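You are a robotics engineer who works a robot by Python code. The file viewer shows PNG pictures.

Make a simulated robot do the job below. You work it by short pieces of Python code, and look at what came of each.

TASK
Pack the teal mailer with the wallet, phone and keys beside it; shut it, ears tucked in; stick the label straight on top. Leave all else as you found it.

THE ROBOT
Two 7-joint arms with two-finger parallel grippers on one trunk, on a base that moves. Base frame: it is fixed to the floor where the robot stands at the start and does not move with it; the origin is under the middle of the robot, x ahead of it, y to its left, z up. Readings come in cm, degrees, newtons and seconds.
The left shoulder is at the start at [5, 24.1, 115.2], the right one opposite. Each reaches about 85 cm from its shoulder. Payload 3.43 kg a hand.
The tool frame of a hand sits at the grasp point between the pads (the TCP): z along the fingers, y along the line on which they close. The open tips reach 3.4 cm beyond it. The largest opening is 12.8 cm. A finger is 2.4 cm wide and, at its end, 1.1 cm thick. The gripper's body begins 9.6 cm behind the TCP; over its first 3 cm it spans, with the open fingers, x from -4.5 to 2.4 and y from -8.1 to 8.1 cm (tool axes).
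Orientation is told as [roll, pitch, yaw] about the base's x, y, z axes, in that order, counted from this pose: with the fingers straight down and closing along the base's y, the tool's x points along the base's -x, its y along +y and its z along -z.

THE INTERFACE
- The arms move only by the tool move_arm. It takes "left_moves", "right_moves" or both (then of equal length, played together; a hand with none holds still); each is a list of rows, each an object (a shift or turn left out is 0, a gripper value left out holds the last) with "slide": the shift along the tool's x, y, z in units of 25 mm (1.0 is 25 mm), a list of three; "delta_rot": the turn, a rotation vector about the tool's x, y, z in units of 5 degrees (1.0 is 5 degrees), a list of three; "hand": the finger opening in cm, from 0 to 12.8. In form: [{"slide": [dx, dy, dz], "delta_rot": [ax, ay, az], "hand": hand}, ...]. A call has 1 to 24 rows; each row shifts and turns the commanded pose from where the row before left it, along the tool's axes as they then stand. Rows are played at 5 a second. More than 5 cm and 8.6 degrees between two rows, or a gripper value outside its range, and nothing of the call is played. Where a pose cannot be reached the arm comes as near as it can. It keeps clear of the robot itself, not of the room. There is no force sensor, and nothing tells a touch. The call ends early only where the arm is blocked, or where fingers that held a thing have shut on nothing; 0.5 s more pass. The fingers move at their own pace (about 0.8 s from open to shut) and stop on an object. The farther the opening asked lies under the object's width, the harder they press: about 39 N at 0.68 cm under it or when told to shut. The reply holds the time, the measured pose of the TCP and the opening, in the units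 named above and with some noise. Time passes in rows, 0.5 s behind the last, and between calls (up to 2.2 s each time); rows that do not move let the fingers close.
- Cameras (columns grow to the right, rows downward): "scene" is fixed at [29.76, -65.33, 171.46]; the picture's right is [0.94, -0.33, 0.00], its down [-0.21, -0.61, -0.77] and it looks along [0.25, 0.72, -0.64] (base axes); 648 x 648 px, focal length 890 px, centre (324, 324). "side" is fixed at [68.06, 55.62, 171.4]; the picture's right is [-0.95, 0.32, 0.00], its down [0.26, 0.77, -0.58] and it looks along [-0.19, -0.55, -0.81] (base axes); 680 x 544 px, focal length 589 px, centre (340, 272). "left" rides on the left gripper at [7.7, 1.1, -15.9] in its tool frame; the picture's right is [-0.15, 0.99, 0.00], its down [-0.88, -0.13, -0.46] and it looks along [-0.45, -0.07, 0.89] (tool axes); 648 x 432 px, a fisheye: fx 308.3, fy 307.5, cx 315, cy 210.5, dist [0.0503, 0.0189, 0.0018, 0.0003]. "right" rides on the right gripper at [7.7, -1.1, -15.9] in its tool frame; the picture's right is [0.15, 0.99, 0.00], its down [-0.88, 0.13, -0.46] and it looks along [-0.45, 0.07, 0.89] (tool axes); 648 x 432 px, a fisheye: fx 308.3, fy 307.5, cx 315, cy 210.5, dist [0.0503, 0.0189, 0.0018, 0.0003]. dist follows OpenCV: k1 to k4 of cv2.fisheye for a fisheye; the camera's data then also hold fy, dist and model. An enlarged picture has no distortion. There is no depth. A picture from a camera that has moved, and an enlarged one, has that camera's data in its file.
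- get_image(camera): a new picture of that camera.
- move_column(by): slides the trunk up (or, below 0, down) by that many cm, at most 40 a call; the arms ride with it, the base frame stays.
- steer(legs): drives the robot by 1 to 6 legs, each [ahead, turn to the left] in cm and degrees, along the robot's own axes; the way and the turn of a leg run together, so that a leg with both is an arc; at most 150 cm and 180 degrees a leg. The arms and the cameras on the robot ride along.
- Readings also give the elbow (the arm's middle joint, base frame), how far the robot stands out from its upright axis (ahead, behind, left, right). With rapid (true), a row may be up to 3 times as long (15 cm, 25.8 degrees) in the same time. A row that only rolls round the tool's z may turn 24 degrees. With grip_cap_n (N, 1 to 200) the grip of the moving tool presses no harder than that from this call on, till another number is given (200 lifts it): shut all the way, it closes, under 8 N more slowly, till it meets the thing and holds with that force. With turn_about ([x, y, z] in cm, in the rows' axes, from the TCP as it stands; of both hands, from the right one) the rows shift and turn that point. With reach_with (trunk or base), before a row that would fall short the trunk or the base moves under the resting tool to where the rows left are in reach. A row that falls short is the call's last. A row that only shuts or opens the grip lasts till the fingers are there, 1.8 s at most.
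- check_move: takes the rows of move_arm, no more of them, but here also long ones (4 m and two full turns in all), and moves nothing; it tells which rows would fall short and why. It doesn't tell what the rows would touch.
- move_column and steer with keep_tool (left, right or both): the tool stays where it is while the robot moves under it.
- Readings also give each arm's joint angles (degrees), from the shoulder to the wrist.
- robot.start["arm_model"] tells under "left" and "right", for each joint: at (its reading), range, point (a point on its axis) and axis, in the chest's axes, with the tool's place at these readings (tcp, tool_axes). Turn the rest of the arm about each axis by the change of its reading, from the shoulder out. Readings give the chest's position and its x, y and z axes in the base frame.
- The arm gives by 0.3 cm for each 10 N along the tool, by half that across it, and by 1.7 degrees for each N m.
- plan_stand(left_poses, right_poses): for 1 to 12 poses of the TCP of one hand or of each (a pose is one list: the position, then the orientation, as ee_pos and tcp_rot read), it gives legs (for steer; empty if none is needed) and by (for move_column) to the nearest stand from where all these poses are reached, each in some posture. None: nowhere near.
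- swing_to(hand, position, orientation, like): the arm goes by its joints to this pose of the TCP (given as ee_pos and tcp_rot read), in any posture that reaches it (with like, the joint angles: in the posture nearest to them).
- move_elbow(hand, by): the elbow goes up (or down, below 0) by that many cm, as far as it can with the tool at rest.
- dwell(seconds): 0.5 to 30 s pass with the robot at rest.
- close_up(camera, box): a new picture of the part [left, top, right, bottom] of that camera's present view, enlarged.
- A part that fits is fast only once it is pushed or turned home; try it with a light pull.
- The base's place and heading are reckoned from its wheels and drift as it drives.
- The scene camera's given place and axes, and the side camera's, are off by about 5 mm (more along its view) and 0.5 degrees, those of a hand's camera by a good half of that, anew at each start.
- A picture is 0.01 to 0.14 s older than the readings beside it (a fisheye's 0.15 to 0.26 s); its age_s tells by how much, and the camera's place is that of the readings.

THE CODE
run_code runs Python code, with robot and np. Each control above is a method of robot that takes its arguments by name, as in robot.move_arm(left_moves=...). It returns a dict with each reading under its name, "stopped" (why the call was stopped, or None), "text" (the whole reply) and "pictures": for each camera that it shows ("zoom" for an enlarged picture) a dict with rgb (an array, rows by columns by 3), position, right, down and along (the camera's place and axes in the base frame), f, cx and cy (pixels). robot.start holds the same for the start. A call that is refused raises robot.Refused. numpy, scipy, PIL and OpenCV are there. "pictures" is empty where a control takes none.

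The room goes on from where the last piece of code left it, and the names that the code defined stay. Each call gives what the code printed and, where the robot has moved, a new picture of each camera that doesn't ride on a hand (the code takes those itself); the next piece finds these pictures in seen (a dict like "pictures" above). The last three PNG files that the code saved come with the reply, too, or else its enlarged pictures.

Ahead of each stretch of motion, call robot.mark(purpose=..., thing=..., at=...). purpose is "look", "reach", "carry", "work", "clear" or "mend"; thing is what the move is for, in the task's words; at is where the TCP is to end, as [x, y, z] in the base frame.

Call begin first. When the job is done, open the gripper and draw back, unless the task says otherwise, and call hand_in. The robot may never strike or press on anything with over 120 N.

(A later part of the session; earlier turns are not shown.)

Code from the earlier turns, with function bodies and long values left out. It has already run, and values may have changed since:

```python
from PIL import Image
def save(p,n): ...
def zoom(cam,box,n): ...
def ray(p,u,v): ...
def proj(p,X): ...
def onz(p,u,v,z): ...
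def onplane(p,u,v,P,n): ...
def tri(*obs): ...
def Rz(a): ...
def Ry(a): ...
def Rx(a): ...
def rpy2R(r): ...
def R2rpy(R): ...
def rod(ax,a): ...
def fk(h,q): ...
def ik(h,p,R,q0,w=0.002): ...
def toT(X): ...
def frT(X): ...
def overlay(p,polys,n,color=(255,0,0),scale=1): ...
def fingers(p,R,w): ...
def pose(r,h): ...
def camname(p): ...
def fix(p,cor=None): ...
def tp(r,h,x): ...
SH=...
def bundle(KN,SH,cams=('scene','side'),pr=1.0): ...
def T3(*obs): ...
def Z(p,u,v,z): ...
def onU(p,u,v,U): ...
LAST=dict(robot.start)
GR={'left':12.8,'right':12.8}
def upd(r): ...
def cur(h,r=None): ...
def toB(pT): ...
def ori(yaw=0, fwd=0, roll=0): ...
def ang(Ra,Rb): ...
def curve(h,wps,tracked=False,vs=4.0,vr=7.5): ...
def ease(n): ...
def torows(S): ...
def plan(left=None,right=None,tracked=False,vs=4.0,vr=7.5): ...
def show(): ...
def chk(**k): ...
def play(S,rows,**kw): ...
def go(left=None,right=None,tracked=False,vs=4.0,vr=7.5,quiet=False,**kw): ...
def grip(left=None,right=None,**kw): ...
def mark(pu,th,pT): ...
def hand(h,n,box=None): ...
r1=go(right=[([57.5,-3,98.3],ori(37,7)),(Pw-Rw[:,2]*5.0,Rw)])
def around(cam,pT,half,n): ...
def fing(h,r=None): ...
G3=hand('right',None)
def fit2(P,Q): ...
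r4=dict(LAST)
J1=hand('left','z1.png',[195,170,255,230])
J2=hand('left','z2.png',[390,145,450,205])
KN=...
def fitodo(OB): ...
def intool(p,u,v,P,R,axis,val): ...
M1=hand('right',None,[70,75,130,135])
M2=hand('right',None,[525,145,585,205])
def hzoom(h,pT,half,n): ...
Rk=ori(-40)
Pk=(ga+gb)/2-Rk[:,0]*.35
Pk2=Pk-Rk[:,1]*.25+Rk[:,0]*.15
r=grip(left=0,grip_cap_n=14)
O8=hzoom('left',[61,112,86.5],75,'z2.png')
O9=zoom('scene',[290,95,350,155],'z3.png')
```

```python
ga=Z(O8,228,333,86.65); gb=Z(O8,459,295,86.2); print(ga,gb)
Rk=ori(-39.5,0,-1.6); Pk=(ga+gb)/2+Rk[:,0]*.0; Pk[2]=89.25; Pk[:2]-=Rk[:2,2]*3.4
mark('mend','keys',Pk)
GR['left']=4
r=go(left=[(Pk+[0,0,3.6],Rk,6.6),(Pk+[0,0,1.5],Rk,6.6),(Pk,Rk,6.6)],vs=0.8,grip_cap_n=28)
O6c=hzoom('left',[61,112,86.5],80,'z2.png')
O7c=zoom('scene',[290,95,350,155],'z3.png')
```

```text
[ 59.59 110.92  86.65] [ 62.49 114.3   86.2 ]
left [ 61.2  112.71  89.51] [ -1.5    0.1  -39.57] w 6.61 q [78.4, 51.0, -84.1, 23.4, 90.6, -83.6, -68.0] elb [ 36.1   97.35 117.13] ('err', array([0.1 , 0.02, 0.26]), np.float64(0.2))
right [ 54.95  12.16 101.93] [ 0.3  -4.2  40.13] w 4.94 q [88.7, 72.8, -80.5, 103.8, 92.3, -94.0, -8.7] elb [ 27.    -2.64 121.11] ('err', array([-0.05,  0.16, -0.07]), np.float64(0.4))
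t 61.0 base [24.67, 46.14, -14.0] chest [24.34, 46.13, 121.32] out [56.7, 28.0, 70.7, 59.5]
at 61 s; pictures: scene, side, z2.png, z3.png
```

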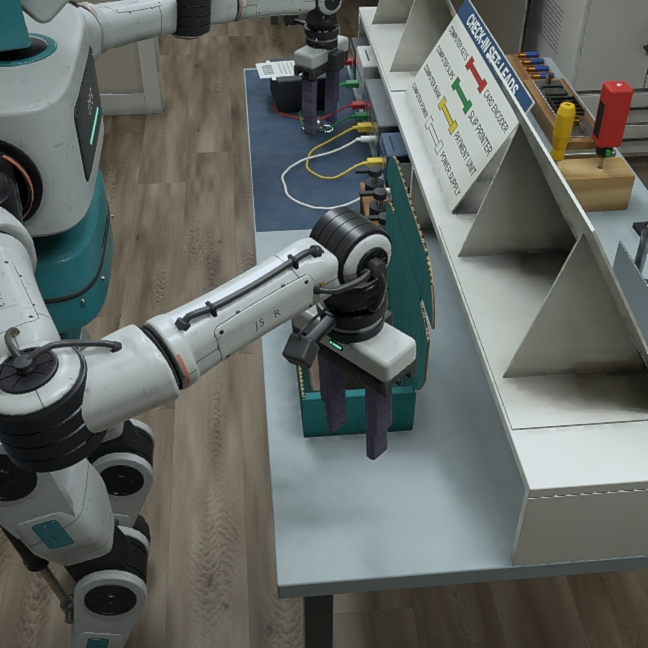

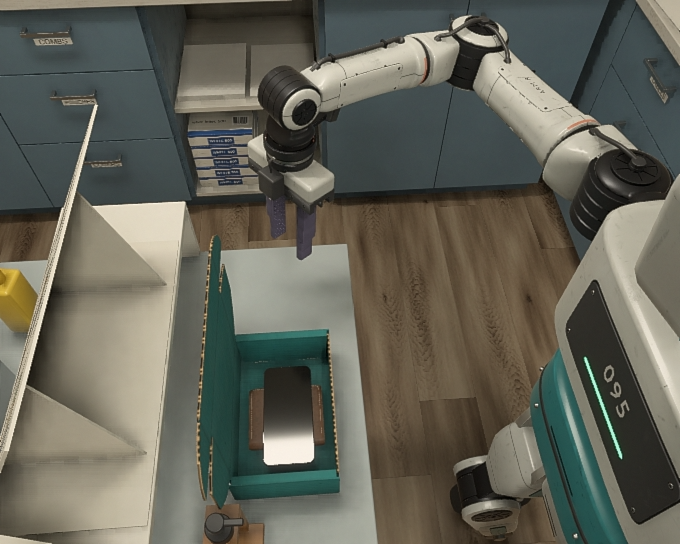

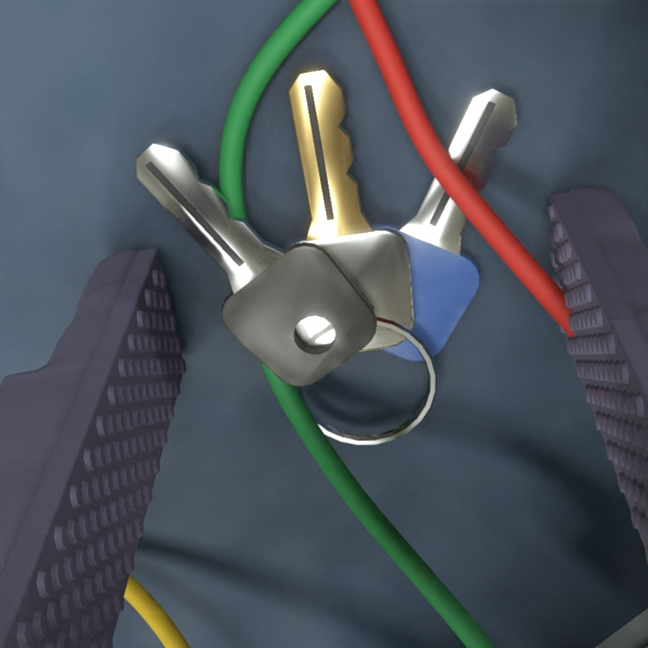

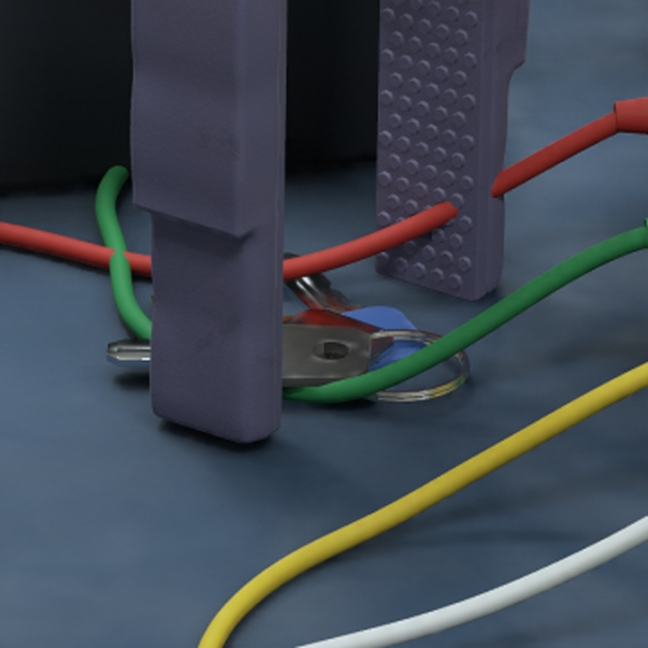

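```python
r=go(left=[(Pk+[0,0,-.13],Rk,6.0)],tracked=True,quiet=True)
r=grip(left=0,grip_cap_n=28); show()
O6c=hzoom('left',[61,112,86.5],80,'z1.png')
O7c=zoom('scene',[290,95,350,155],'z2.png')
if r['left_gripper_width']>3.5:
    mark('carry','keys',[57,36,92.8])
    r=go(left=[(Pk+[-.2,-.2,3],Rk)],vs=1.0,tracked=True)
    O7c=zoom('scene',[290,95,350,155],'z3.png')
```

```text
grip 4.95 4.94 None
left [ 61.21 112.96  89.39] [ -1.1   -0.3  -39.27] w 4.95 q [78.3, 51.3, -83.8, 23.7, 90.5, -83.0, -67.6] elb [ 36.28  97.53 117.14] ('err', array([0.1 , 0.28, 0.27]), np.float64(0.6))
right [ 54.96  12.19 101.93] [ 0.3  -4.2  40.13] w 4.94 q [88.7, 72.8, -80.5, 103.8, 92.3, -94.0, -8.7] elb [ 27.    -2.64 121.11] ('err', array([-0.04,  0.19, -0.07]), np.float64(0.4))
t 62.6 base [24.68, 46.14, -14.0] chest [24.36, 46.16, 121.31] out [56.7, 28.0, 70.7, 59.4]
STOPPED stopped in row 5 (left hand): the held thing left the tool; the commanded pose is now the measured one t: 63.8
left_ee_pos: [88.41, 93.96, 91.99]
left_tcp_rot: [-1.7, 0.2, -53.7]
left_gripper_width: 2.29
left_joint angles: [81.0, 54.3, -83.7, 30.0, 88.8, -86.5, -64.2]
left_elbow: [60.07, 86.82, 118.56]
right_ee_pos: [57.83, -1.64, 101.95]
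right_tcp_rot: [0.3, -4.1, 25.8]
right_gripper_width: 4.94
right_joint angles: [88.7, 72.8, -80.5, 103.8, 92.3, -94.0, -8.7]
right_elbow: [27.03, -9.1, 121.12]
left joints allow a turn about the tool's z of: [100.0, -230.0]
trunk travel left (down, up): [-38.3, 1.8]
robot x, y, heading: [24.68, 46.14, -14.0]
stands out: [56.7, 28.0, 70.3, 59.4]
chest position: [24.56, 46.26, 121.2]
chest axes: [[0.9701, -0.2425, 0.0001], [0.2425, 0.9701, 0.0], [-0.0001, 0.0, 1.0]]
stopped in row 5 (left hand): the held thing left the tool; the commanded pose is now the measured one
left [ 60.96 112.41  91.98] [ -1.7    0.2  -39.37] w 2.29 q [81.0, 54.3, -83.7, 30.0, 88.8, -86.5, -64.2] elb [ 35.27  98.47 118.55] 
right [ 54.99  12.21 101.94] [ 0.3  -4.1  40.13] w 4.94 q [88.7, 72.8, -80.5, 103.8, 92.3, -94.0, -8.7] elb [ 27.    -2.64 121.11] ('err', array([-0.01,  0.21, -0.06]), np.float64(0.4))
t 63.8 base [24.68, 46.14, -14.0] chest [24.56, 46.26, 121.2] out [56.7, 28.0, 70.3, 59.4]
Traceback (most recent call last):
  File "code40", line 8, in <module>
    r=go(left=[(Pk+[-.2,-.2,3],Rk)],vs=1.0,tracked=True)
  File "code11", line 62, in go
    r=play(*plan(left,right,tracked,vs,vr),**kw)
  File "code11", line 59, in play
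    show(); raise RuntimeError('stopped')
            ^^^^^^^^^^^^^^^^^^^^^^^^^^^^^
RuntimeError: stopped
at 64 s; pictures: scene, side, z1.png, z2.png
```

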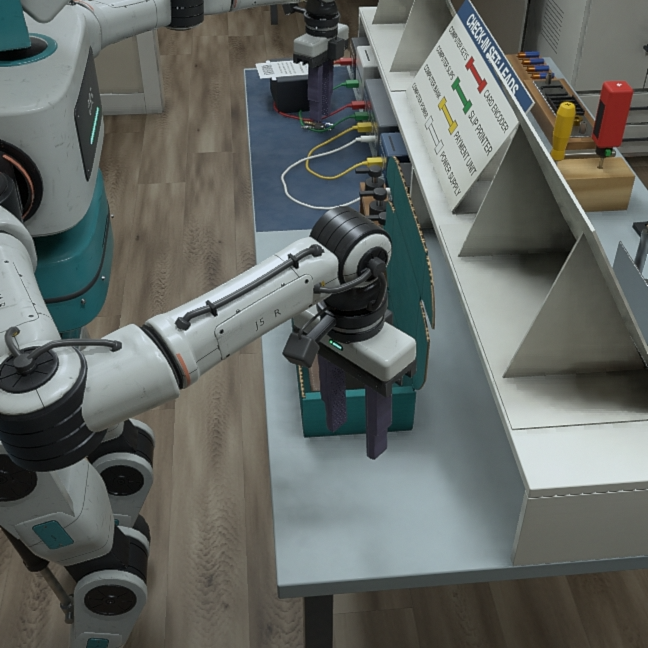

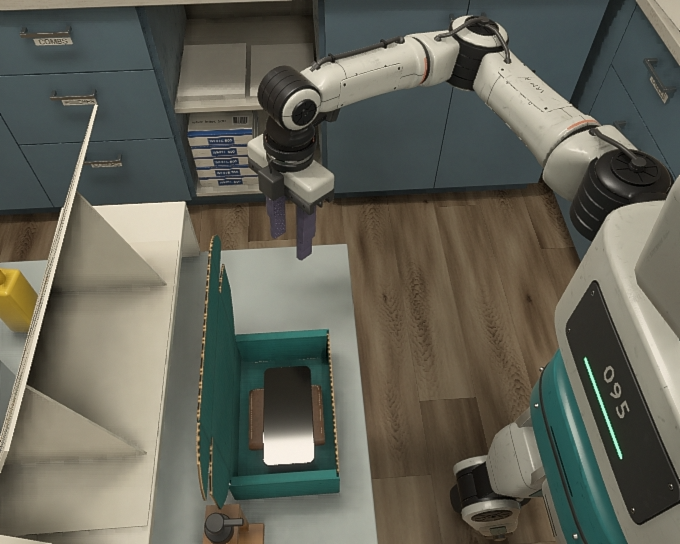

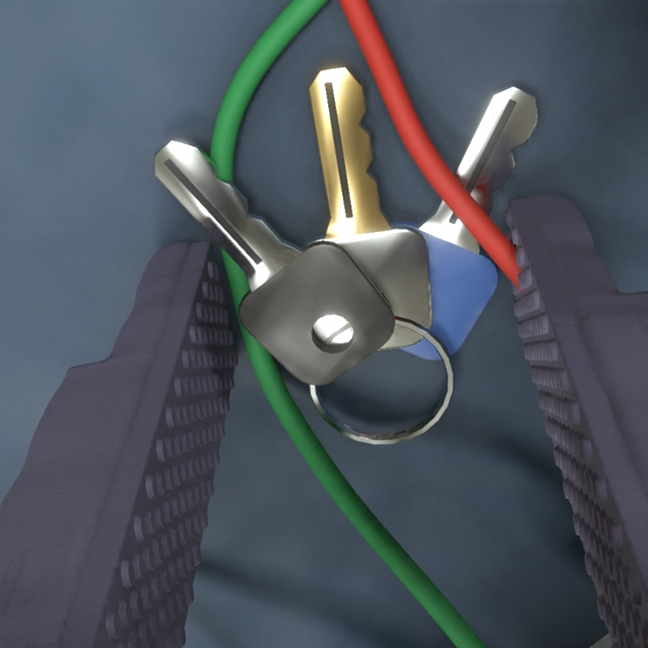

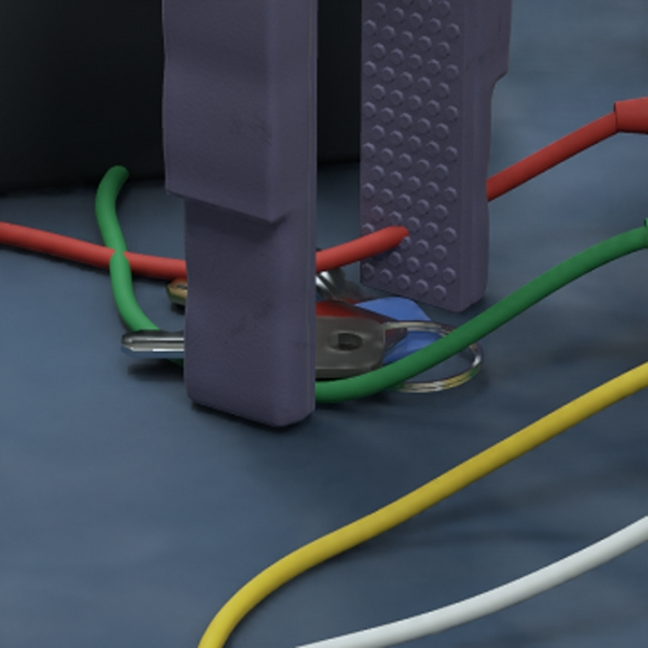

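```python
O8=hzoom('left',[59.5,113,86.5],65,'z2.png')
O9=zoom('scene',[290,95,350,155],'z3.png')
```

```text
at 64 s; pictures: z2.png, z3.png
```

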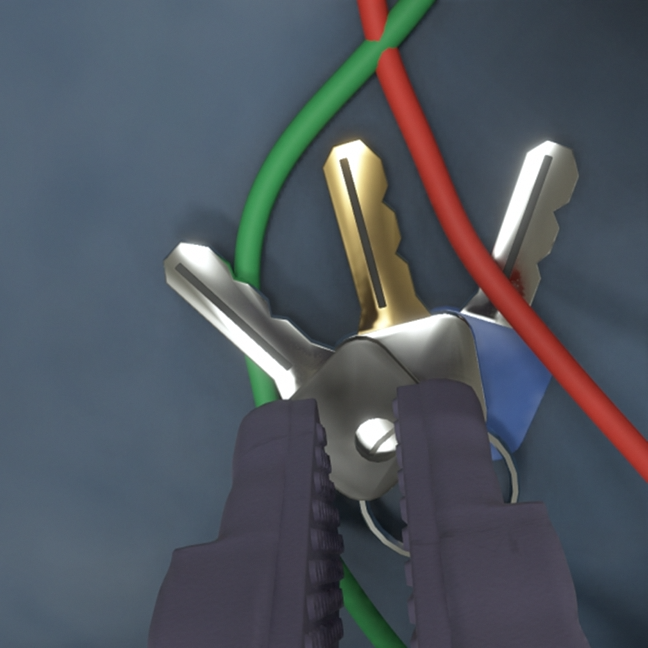

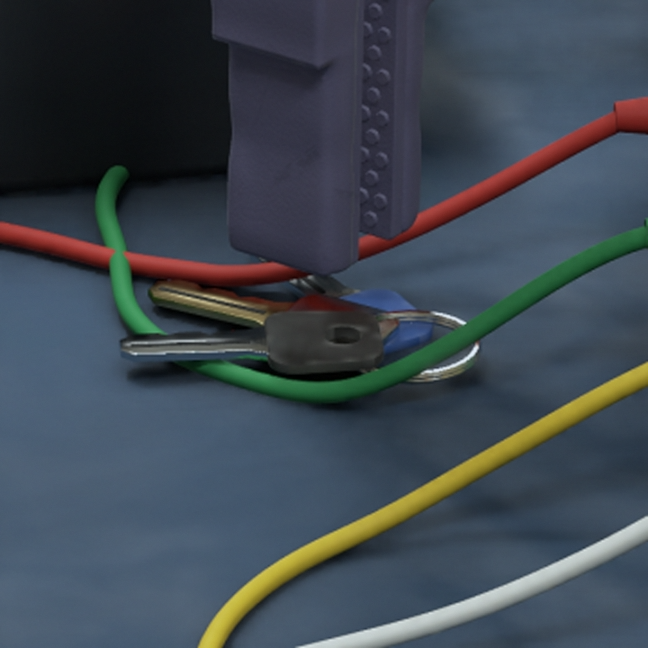

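```python
print('tip',T3((O8,173,251),(O9,121,342)),'hole',T3((O8,377,438),(O9,343,334)),'gold',T3((O8,346,141),(O9,152,288)))
g1=Z(O8,178,265,86.62); g2=Z(O8,290,367,86.62); ax=(g2-g1); ax/=np.linalg.norm(ax); nn=np.array([-ax[1],ax[0],0]); yawk=np.degrees(np.arctan2(ax[1],ax[0])); tipk=Z(O8,173,251,86.62); print(yawk,tipk)
for n,(u,v,z) in dict(out1=(167,281,86.62),out2=(278,383,86.62),in1=(207,246,86.62),in2=(234,267,86.62),in3=(270,303,86.62),gold1=(324,164,86.4),gold2=(361,310,86.4)).items():
    d=Z(O8,u,v,z)-tipk; print(n,round(d@ax,2),round(d@nn,2))
```

```text
tip (array([ 56.92, 112.47,  86.59]), [0.04, 0.04]) hole (array([ 61.15, 112.37,  86.6 ]), [0.01, 0.01]) gold (array([ 57.75, 115.33,  86.27]), [0.04, 0.04])
-1.271688322841942 [ 56.95 112.48  86.62]
out1 0.23 -0.41
out2 2.5 -0.43
in1 0.31 0.41
in2 0.81 0.45
in3 1.56 0.42
gold1 0.76 2.43
gold2 2.65 1.24
at 64 s; pictures: none, as the robot has not moved
```

```python
Rk=ori(yawk); Pk=tipk+ax*.1-nn*.25; Pk[2]=89.5
mark('mend','keys',Pk)
GR['left']=2.0
r=go(left=[(Pk+[0,0,2.2],Rk,2.0),(Pk+[0,0,.95],Rk,2.0)],vs=1.2)
O8=hzoom('left',[58,113,86.5],55,None); p,R=cur('left'); overlay(fix(O8),[frT(x) for x in fingers(p-[0,0,p[2]-90.0],R,LAST['left_gripper_width'])[::5]],'z2.png')
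```

```text
left [ 57.14 112.37  90.65] [ 0.1   0.2  -1.27] w 1.97 q [75.3, 67.3, -81.3, 52.4, 88.4, -82.9, -16.9] elb [ 29.35 102.36 117.77] ('err', array([0.09, 0.14, 0.2 ]), np.float64(0.2))
right [ 54.99  12.21 101.92] [ 0.3  -4.1  40.13] w 4.94 q [88.7, 72.8, -80.5, 103.8, 92.3, -94.0, -8.7] elb [ 27.    -2.64 121.11] ('err', array([-0.01,  0.21, -0.08]), np.float64(0.4))
t 66.3 base [24.68, 46.14, -14.0] chest [24.57, 46.26, 121.2] out [51.1, 28.0, 68.3, 59.4]
at 66 s; pictures: scene, side, z2.png
```

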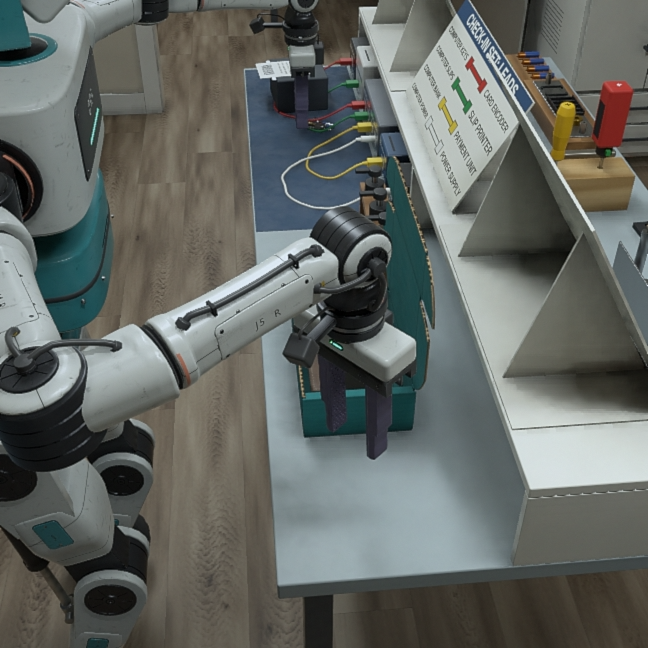

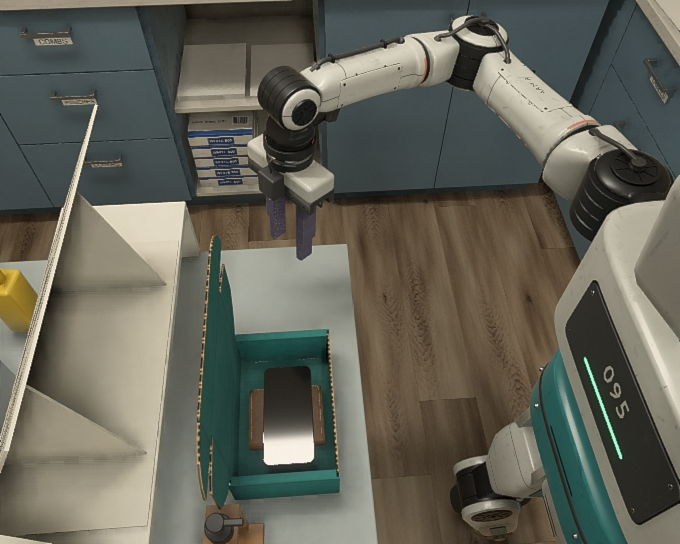

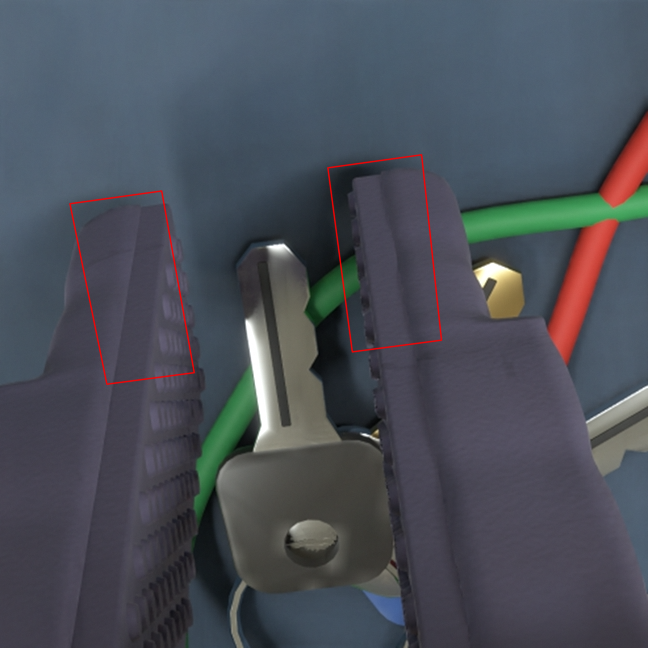

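```python
Pk2=Pk-nn*.27+[0,0,-.12]
r=go(left=[(Pk2+[0,0,.75],Rk),(Pk2,Rk)],vs=0.45,tracked=True)
O8=hzoom('left',[58,113,86.5],65,'z1.png')
r=grip(left=0,grip_cap_n=20)
O8=hzoom('left',[58,113,86.5],65,'z2.png')
O9=zoom('scene',[290,95,350,155],'z3.png')
```

```text
left [ 57.04 112.09  89.47] [ 0.1   0.1  -1.27] w 1.97 q [73.8, 67.1, -81.3, 52.6, 88.7, -81.4, -16.6] elb [ 28.94 102.24 117.75] ('err', array([0.  , 0.13, 0.09]), np.float64(0.1))
right [ 54.99  12.21 101.92] [ 0.3  -4.1  40.13] w 4.94 q [88.7, 72.8, -80.5, 103.8, 92.3, -94.0, -8.7] elb [ 27.    -2.64 121.11] ('err', array([-0.01,  0.21, -0.08]), np.float64(0.4))
t 67.4 base [24.68, 46.14, -14.0] chest [24.56, 46.26, 121.2] out [51.1, 28.0, 68.0, 59.4]
grip 0.77 4.94 None
at 68 s; pictures: scene, side, z1.png, z2.png, z3.png
```

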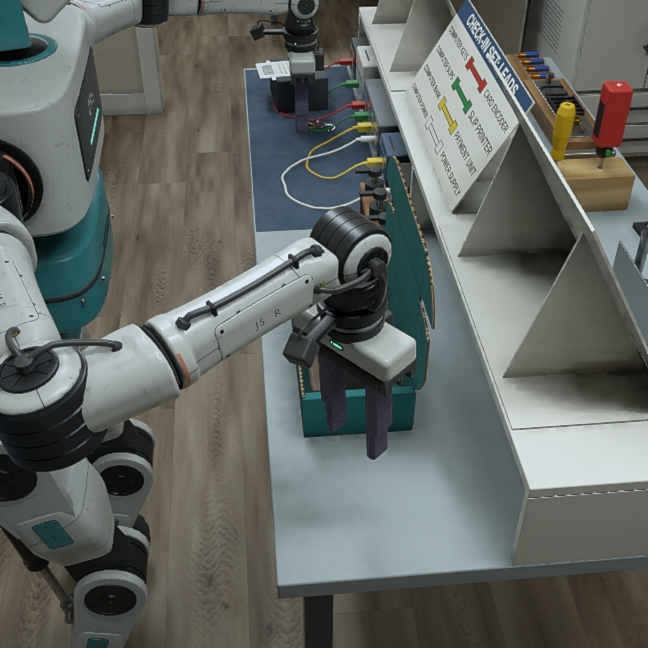

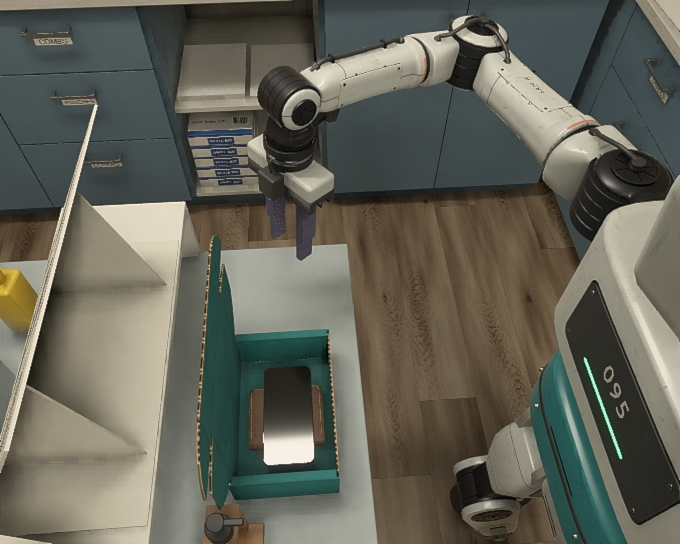

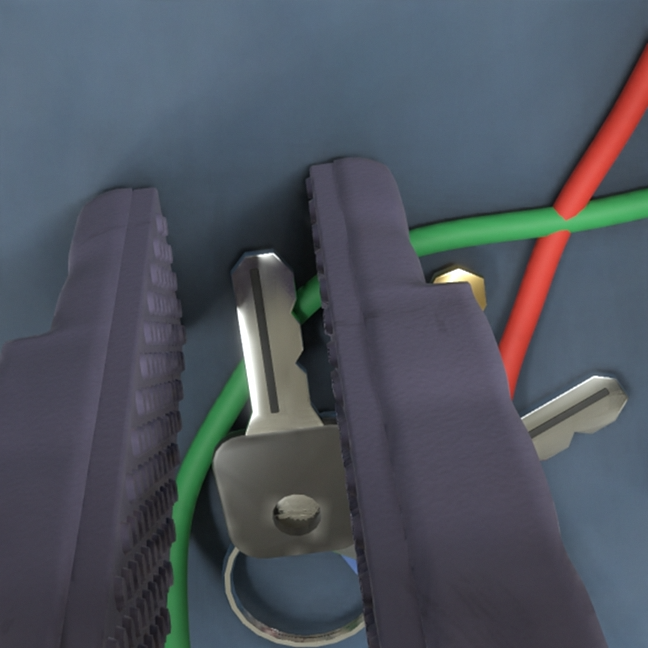

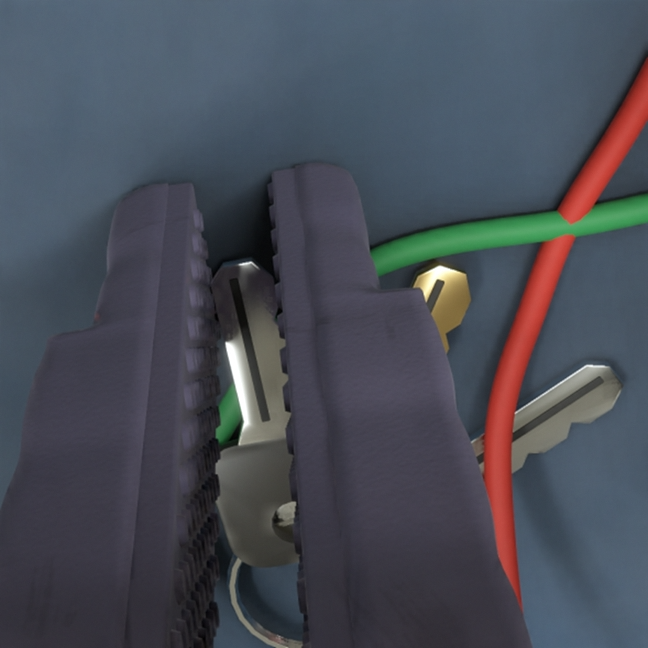

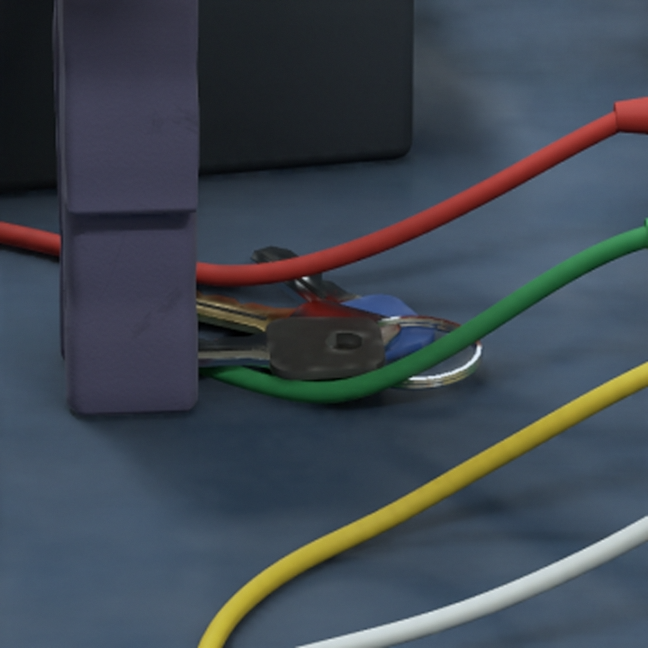

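```python
mark('carry','keys',[54.5,34.5,92.8])
r=go(left=[(Pk2+[0,0,2.5],Rk),(Pk2+[-.5,-1.5,5.5],Rk)],vs=1.3,tracked=True)
O8=hzoom('left',cur('left')[0]+[2,1,-3],75,'z2.png')
O9=zoom('scene',[280,80,350,150],'z3.png')
```

```text
left [ 56.5  110.52  94.96] [ 0.2   0.2  -1.27] w 0.77 q [82.5, 71.3, -84.1, 61.6, 88.3, -88.0, -11.4] elb [ 27.55 103.23 119.7 ] ('err', array([-0.04,  0.07,  0.08]), np.float64(0.3))
right [ 55.    12.21 101.93] [ 0.3  -4.1  40.13] w 4.94 q [88.8, 72.8, -80.4, 103.7, 92.4, -94.2, -8.7] elb [ 27.21  -2.43 121.13] ('err', array([ 0.  ,  0.21, -0.07]), np.float64(0.4))
t 69.9 base [24.68, 46.14, -14.0] chest [24.54, 46.16, 121.06] out [50.5, 28.0, 66.5, 59.4]
at 70 s; pictures: scene, side, z2.png, z3.png
```

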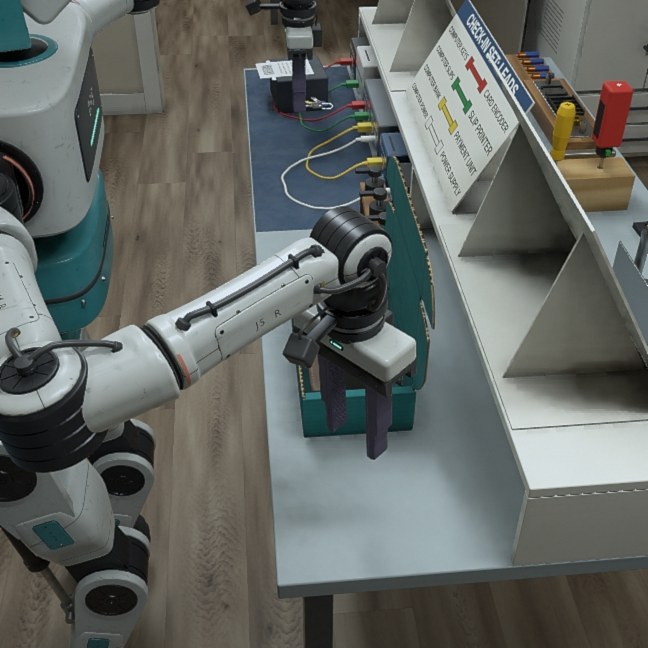

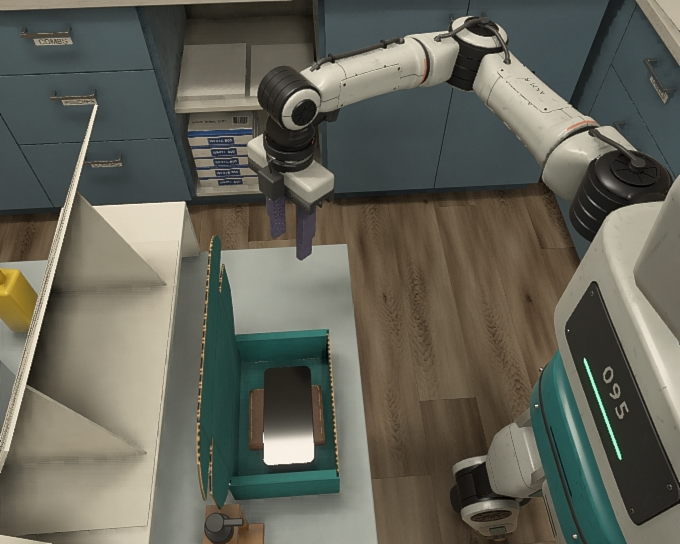

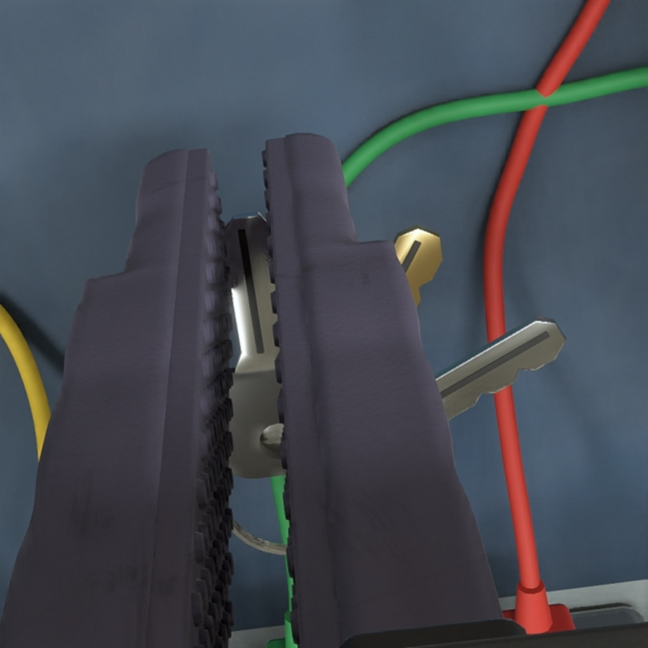

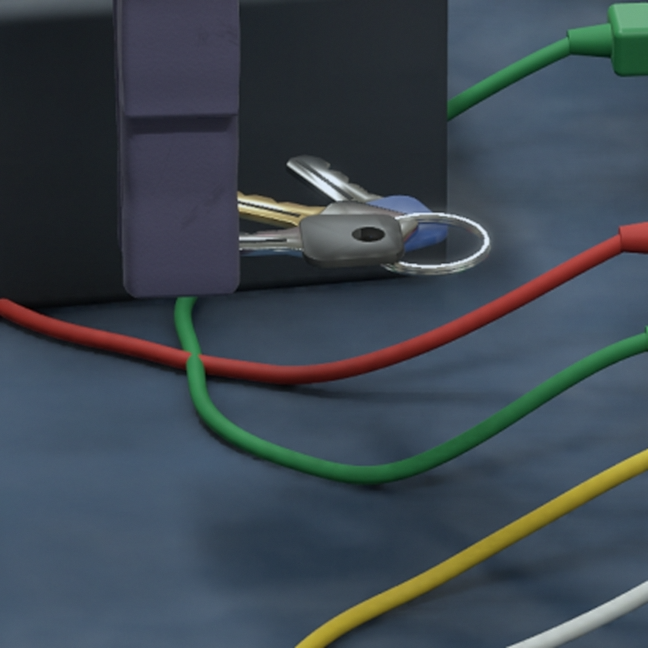

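```python
Rk2=ori(-60); Pk3=np.array([54.1,38.0,92.7])
mark('carry','keys',Pk3)
r=go(left=[([54.5,100,99],ori(-8)),([52,70,100.5],ori(-35)),([53,46,100.5],ori(-56)),([54.0,38.3,97.5],Rk2),(Pk3,Rk2)],vs=3.9,tracked=True)
_=hand('left','z1.png')
```

```text
left [54.17 37.98 92.66] [ -0.1    0.   -59.97] w 0.77 q [83.0, -11.0, -90.2, 66.6, 83.3, -88.3, 17.3] elb [ 45.78  66.97 117.12] ('err', array([ 0.07, -0.02, -0.04]), np.float64(0.1))
right [ 54.88  12.16 101.99] [ 0.3  -4.1  40.13] w 4.94 q [88.9, 72.8, -80.4, 103.7, 92.4, -94.2, -8.7] elb [ 27.3   -2.35 121.08] ('err', array([-0.12,  0.16, -0.01]), np.float64(0.4))
t 74.7 base [24.68, 46.14, -14.0] chest [24.54, 46.16, 121.01] out [50.0, 28.0, 30.0, 59.4]
at 75 s; pictures: scene, side, z1.png
```

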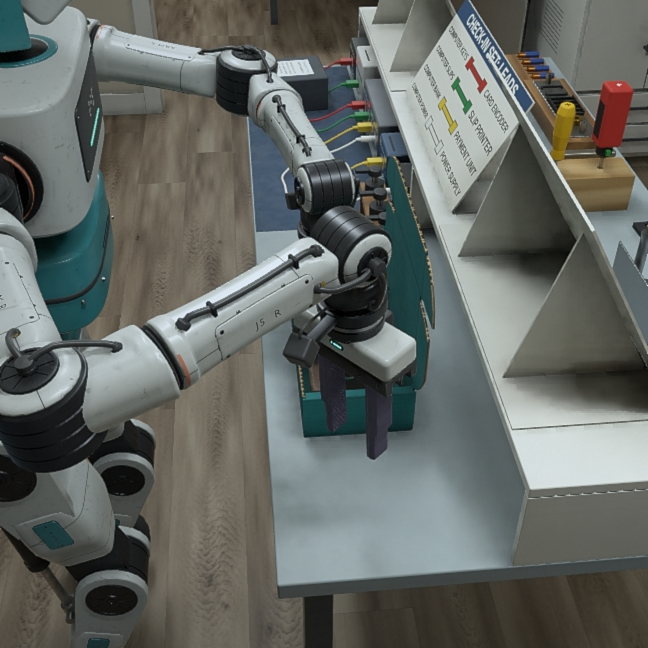

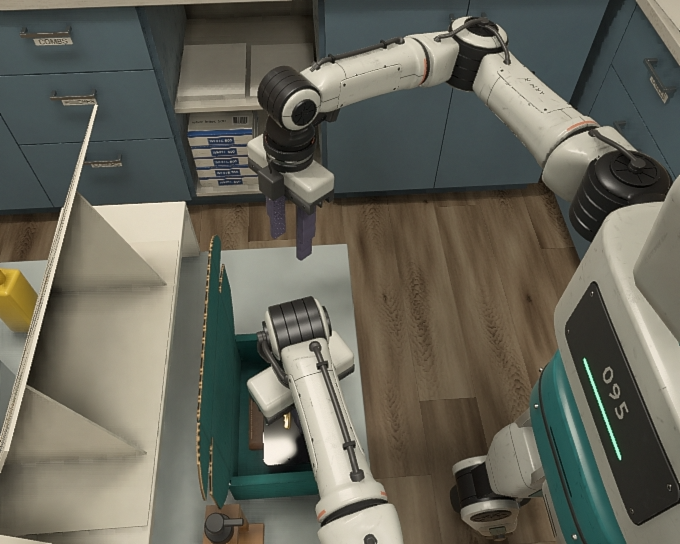

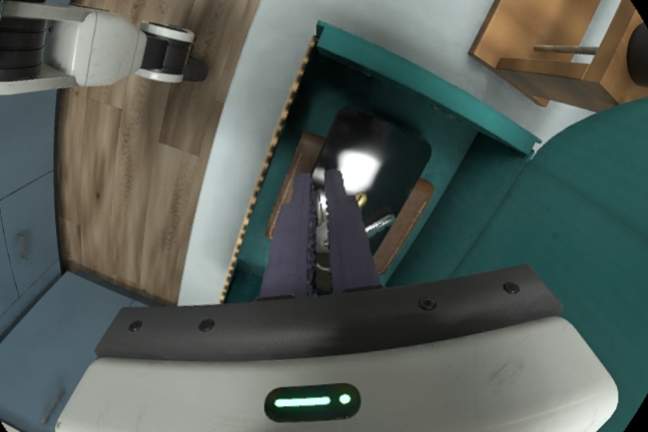

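```python
BX=dict(o=np.array([64.38,36.04,0]),yaw=-0.35)
def bp(x): return BX['o']+Rz(BX['yaw'])@np.array(x,float)
def bR(R): return Rz(BX['yaw'])@R
def tob(X): return Rz(BX['yaw']).T@(np.array(X)-BX['o'])
def foldpose(s,phi,lean=0,rd=4.55,beta=0,ztip=102.6):
    # s=+1 left, -1 right; phi dust flap angle; point between the fingers 1.3 cm above the tips lies on the dust flap
    f=np.radians(phi); F=np.array([-rd*np.sin(f),9.8+rd*np.cos(f)])
    nout=np.array([np.cos(f),np.sin(f)])
    Fe=F+nout*6.3*np.tan(np.radians(lean)); pe=np.degrees(np.arctan2(-Fe[0],Fe[1]-10.8)); m=(phi+pe)/2
    R=ori(s*(m-90),0,-s*lean); P=np.array([F[0],s*F[1],ztip+1.3])-R[:,2]*2.1
    H=np.array([0,0,93.1]); P=H+Ry(-beta)@(P-H); R=Ry(-beta)@R
    return bp(P),bR(R)
print(foldpose(1,90,12), foldpose(1,0)[0],foldpose(-1,0)[0])
wl=[([54.1,38.3,98],None),([54.3,47,106],ori(-78),3),([58,55.2,110.5],ori(-90.3)),(bp([-1,20,110.5]),None),(bp([0,18.3,109]),None),foldpose(1,0)]
wr=[([58.5,13.5,106.5],ori(70,1),3),(bp([-1,-20.3,109.5]),ori(89.7)),(bp([0,-18.3,108.7]),None),foldpose(-1,0)]
fl=[foldpose(1,a,12*min(1,max(0,a-30)/60)) for a in range(15,126,15)]; fr_=[foldpose(-1,a,12*min(1,max(0,a-30)/60)) for a in range(15,126,15)]
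import io,contextlib
chk(left=wl+fl,right=wr+fr_)
Q1=hand('left','z1.png',[490,100,590,200])
```

```text
(array([ 59.91,  46.3 , 105.95]), array([[-1.  ,  0.04, -0.01],
       [ 0.04,  0.98, -0.21],
       [ 0.  , -0.21, -0.98]])) [ 64.47  50.39 106.  ] [ 64.29  21.69 106.  ]
27 rows: every row is in reach
at 75 s; pictures: scene, side, z1.png
```

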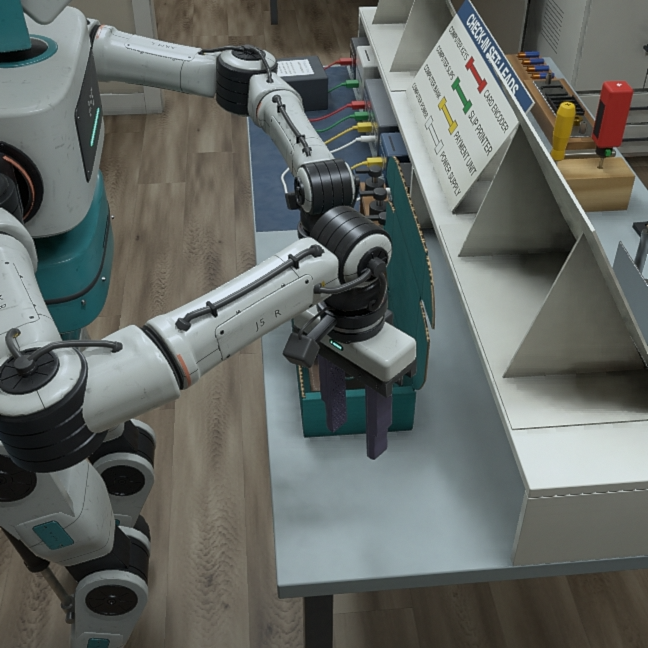

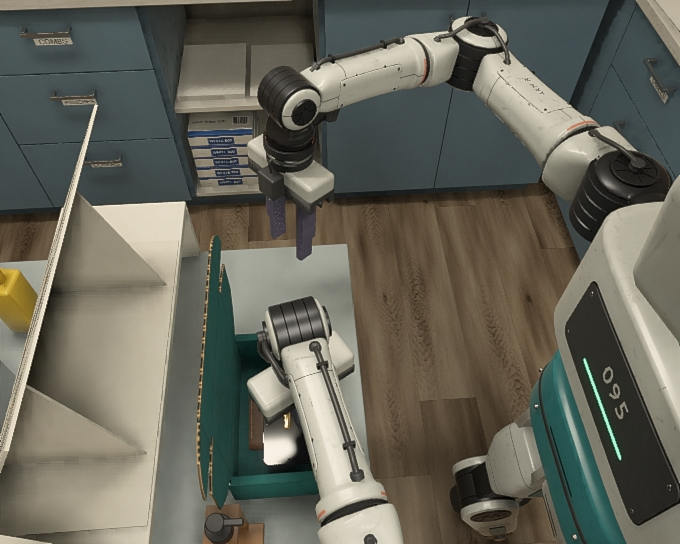

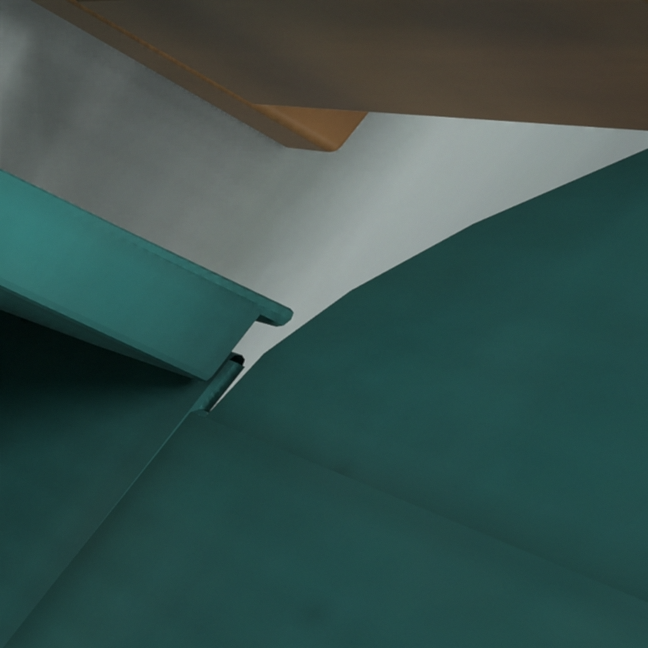

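```python
print('dust crease',[tob(onU(Q1,u,v,64.33)) for u,v in [(207,412),(648,600)]],'hinge',[tob(onU(Q1,u,v,64.33)) for u,v in [(190,412),(5,645)]])
print('dust edge',[tob(onU(Q1,u,v,64.33)) for u,v in [(262,355),(352,290),(476,222),(648,149)]])
print('wall',[tob(Z(Q1,u,v,93.3)) for u,v in [(203,381),(292,316)]])
print('slotR',[tob(Z(M1,u,v,z)) for u,v,z in [(186,248,93.25),(222,250,93.25),(357,282,92.9),(370,267,92.9),(425,354,93.3),(247,328,93.3)]])
print('slotL',[tob(Z(M2,u-648,v,z)) for u,v,z in [(1096,305,93.25),(1062,298,93.25),(941,287,92.9),(939,271,92.9),(893,337,93.3),(1024,357,93.3)]])
mark('clear','keys',[54,38,98])
grip(left=1.6)
mark('reach',"mailer's side flaps and ears",foldpose(1,0)[0])
r=go(left=wl,right=wr,tracked=True,vs=3.2)
a=hand('left',None); b=hand('right',None); Image.fromarray(np.hstack([a['rgb'],b['rgb']]).astype(np.uint8)).save('z1.png')
around('side',[60,36,100],130,'z2.png'); _=around('scene',[60,36,102],150,'z3.png')
```

```text
dust crease [array([-0.11,  9.93, 92.96]), array([-0.11,  9.86, 98.76])] hinge [array([-0.11,  9.84, 92.7 ]), array([-0.09,  5.79, 92.64])]
dust edge [array([-0.12, 10.82, 93.1 ]), array([-0.12, 11.84, 93.61]), array([-0.13, 12.85, 94.43]), array([-0.13, 13.79, 95.53])]
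wall [array([-0.77, 10.23, 93.3 ]), array([-0.31, 11.35, 93.3 ])]
slotR [array([-14.43, -10.97,  93.25]), array([-14.45, -10.78,  93.25]), array([-14.26, -10.36,  92.9 ]), array([-14.36, -10.25,  92.9 ]), array([-14.06,  -9.79,  93.3 ]), array([-14.05, -10.76,  93.3 ])]
slotL [array([-14.39,  10.72,  93.25]), array([-14.4 ,  10.48,  93.25]), array([-14.22,  10.08,  92.9 ]), array([-14.32,   9.99,  92.9 ]), array([-14.  ,   9.61,  93.3 ]), array([-14. ,  10.5,  93.3])]
grip 1.57 4.94 None
left [ 64.62  50.16 106.06] [ -0.1    0.1  -90.17] w 2.96 q [97.7, 2.2, -86.0, 58.5, 94.4, -97.7, -33.6] elb [ 46.46  73.98 125.38] ('err', array([ 0.15, -0.23,  0.06]), np.float64(0.2))
right [ 64.26  21.87 106.07] [ 0.1   0.   89.83] w 3.15 q [93.0, 44.3, -78.9, 80.4, 90.0, -103.4, -53.2] elb [ 39.71   6.22 122.87] ('err', array([-0.03,  0.18,  0.07]), np.float64(0.2))
t 78.8 base [24.68, 46.14, -14.0] chest [24.48, 46.13, 121.09] out [60.2, 28.0, 29.7, 51.0]
at 79 s; pictures: scene, side, z1.png, z2.png, z3.png
```

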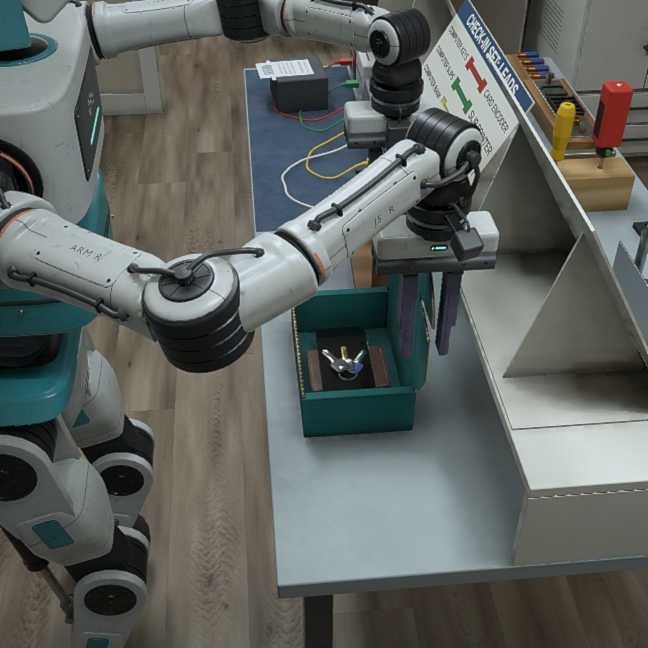

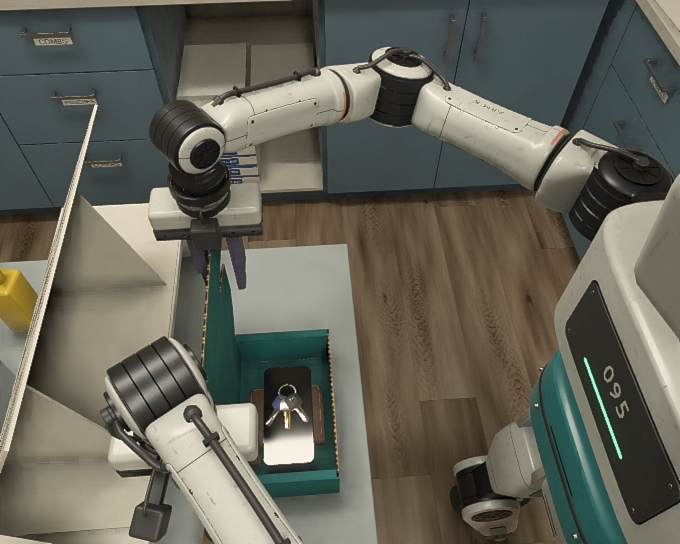

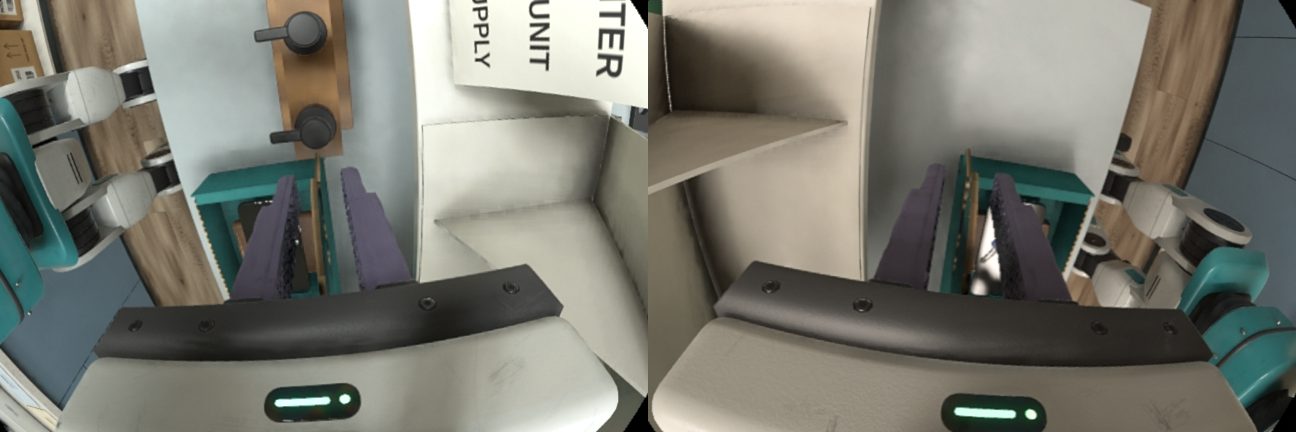

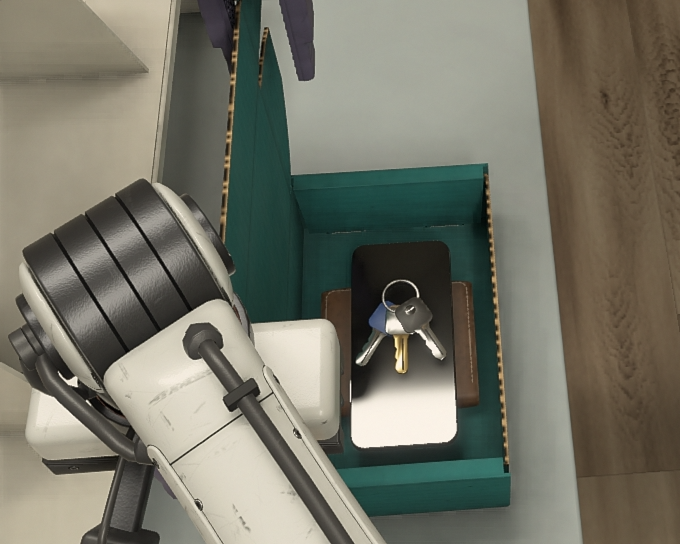

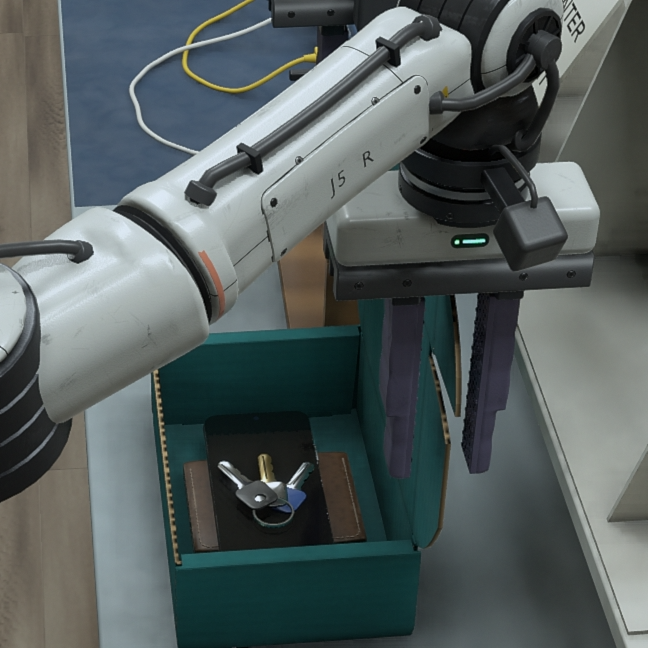

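```python
# refine hand camera calibration
KN2=[k for k in KN if k[0] is not G3 and k[0] is not J1 and k[0] is not J2]
KN2+=[(G3,224,155.5,tp(r1,'right',[1.17,-6.48,3.4])),(G3,223.5,188.5,tp(r1,'right',[-1.17,-6.48,3.4])),(G3,418.5,184,tp(r1,'right',[1.17,6.48,3.4])),(G3,409,214,tp(r1,'right',[-1.17,6.48,3.4])),
(J1,334,209,tp(r4,'left',[1.17,-6.48,3.4]),.04),(J1,402,450,tp(r4,'left',[-1.17,-6.48,3.4]),.04),(J2,905-648,212,tp(r4,'left',[1.17,6.48,3.4]),.04),(J2,903-648,466,tp(r4,'left',[-1.17,6.48,3.4]),.04)]
SH['FR'].append((M1,186,248)); SH['FL'].append((M2,448,305)); SH['BL'].append((Q1,292,316))
KN=KN2; bundle(KN,SH,('scene','side','right','left'))
for k in('FR','FL','BR','BL','flapL','flapR','notchL','fwR','fwL'): X,e=T3(*SH[k]); print(k,tob(X),e)
def lean(a): return 12*min(1,max(0,a-35)/55)
A_=list(range(10,111,10))
mark('work',"mailer's side flaps and ears",foldpose(1,110,12)[0])
grip(left=0.85,right=0.85,grip_cap_n=10)
r=go(left=[foldpose(1,a,lean(a))+(0.85 if a<55 else 1.3,) for a in A_[:6]],right=[foldpose(-1,a,lean(a))+(0.85 if a<55 else 1.3,) for a in A_[:6]],tracked=True,vr=7)
def both(n='z1.png'):
    a=hand('left',None); b=hand('right',None); Image.fromarray(np.hstack([a['rgb'],b['rgb']]).astype(np.uint8)).save(n); return a,b
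both(); around('side',[60,36,100],130,'z2.png'); _=around('scene',[60,36,102],150,'z3.png')
```

```text
cost 38.78758356683168 {'scene': array([-0.5 , -0.16,  0.16,  0.75,  0.49,  0.33]), 'side': array([ 0.11,  0.19,  0.38,  0.29,  0.19, -0.11]), 'left': array([-0.12, -0.29, -0.1 ,  0.05, -0.38, -0.37]), 'right': array([-0.3 , -0.11,  0.32,  0.3 , -0.11, -0.06])}
FR [-14.35 -11.2   93.18] [0.05, 0.08, 0.06, 0.05]
FL [-14.32  11.22  93.14] [0.02, 0.05, 0.08, 0.07]
BR [  0.03 -11.18  93.2 ] [0.09, 0.09]
BL [ 0.   11.25 93.16] [0.07, 0.07, 0.16, 0.19]
flapL [  0.01  10.89 114.28] [0.0, 0.0]
flapR [  0.05 -10.71 114.29] [0.0, 0.0]
notchL [ -0.02   9.85 106.67] [0.01, 0.01]
fwR [-14.13 -10.44  92.84] [0.01, 0.01]
fwL [-14.13  10.4   92.86] [0.02, 0.02]
grip 0.74 1.08 None
left [ 60.55  48.37 105.9 ] [ -5.1    0.1  -28.37] w 1.36 q [97.5, 6.0, -85.6, 68.9, 99.4, -94.6, 35.3] elb [ 46.43  76.1  125.31] ('err', array([-0.06,  0.06, -0.09]), np.float64(0.4))
right [ 60.31  23.82 106.1 ] [ 5.1   0.   28.03] w 1.23 q [92.2, 48.7, -77.9, 89.1, 96.5, -102.4, 14.2] elb [ 38.23   4.22 122.51] ('err', array([-0.15,  0.01,  0.11]), np.float64(0.4))
t 83.4 base [24.68, 46.14, -14.0] chest [24.47, 46.15, 121.09] out [55.6, 28.0, 31.6, 52.8]
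at 83 s; pictures: scene, side, z1.png, z2.png, z3.png
```

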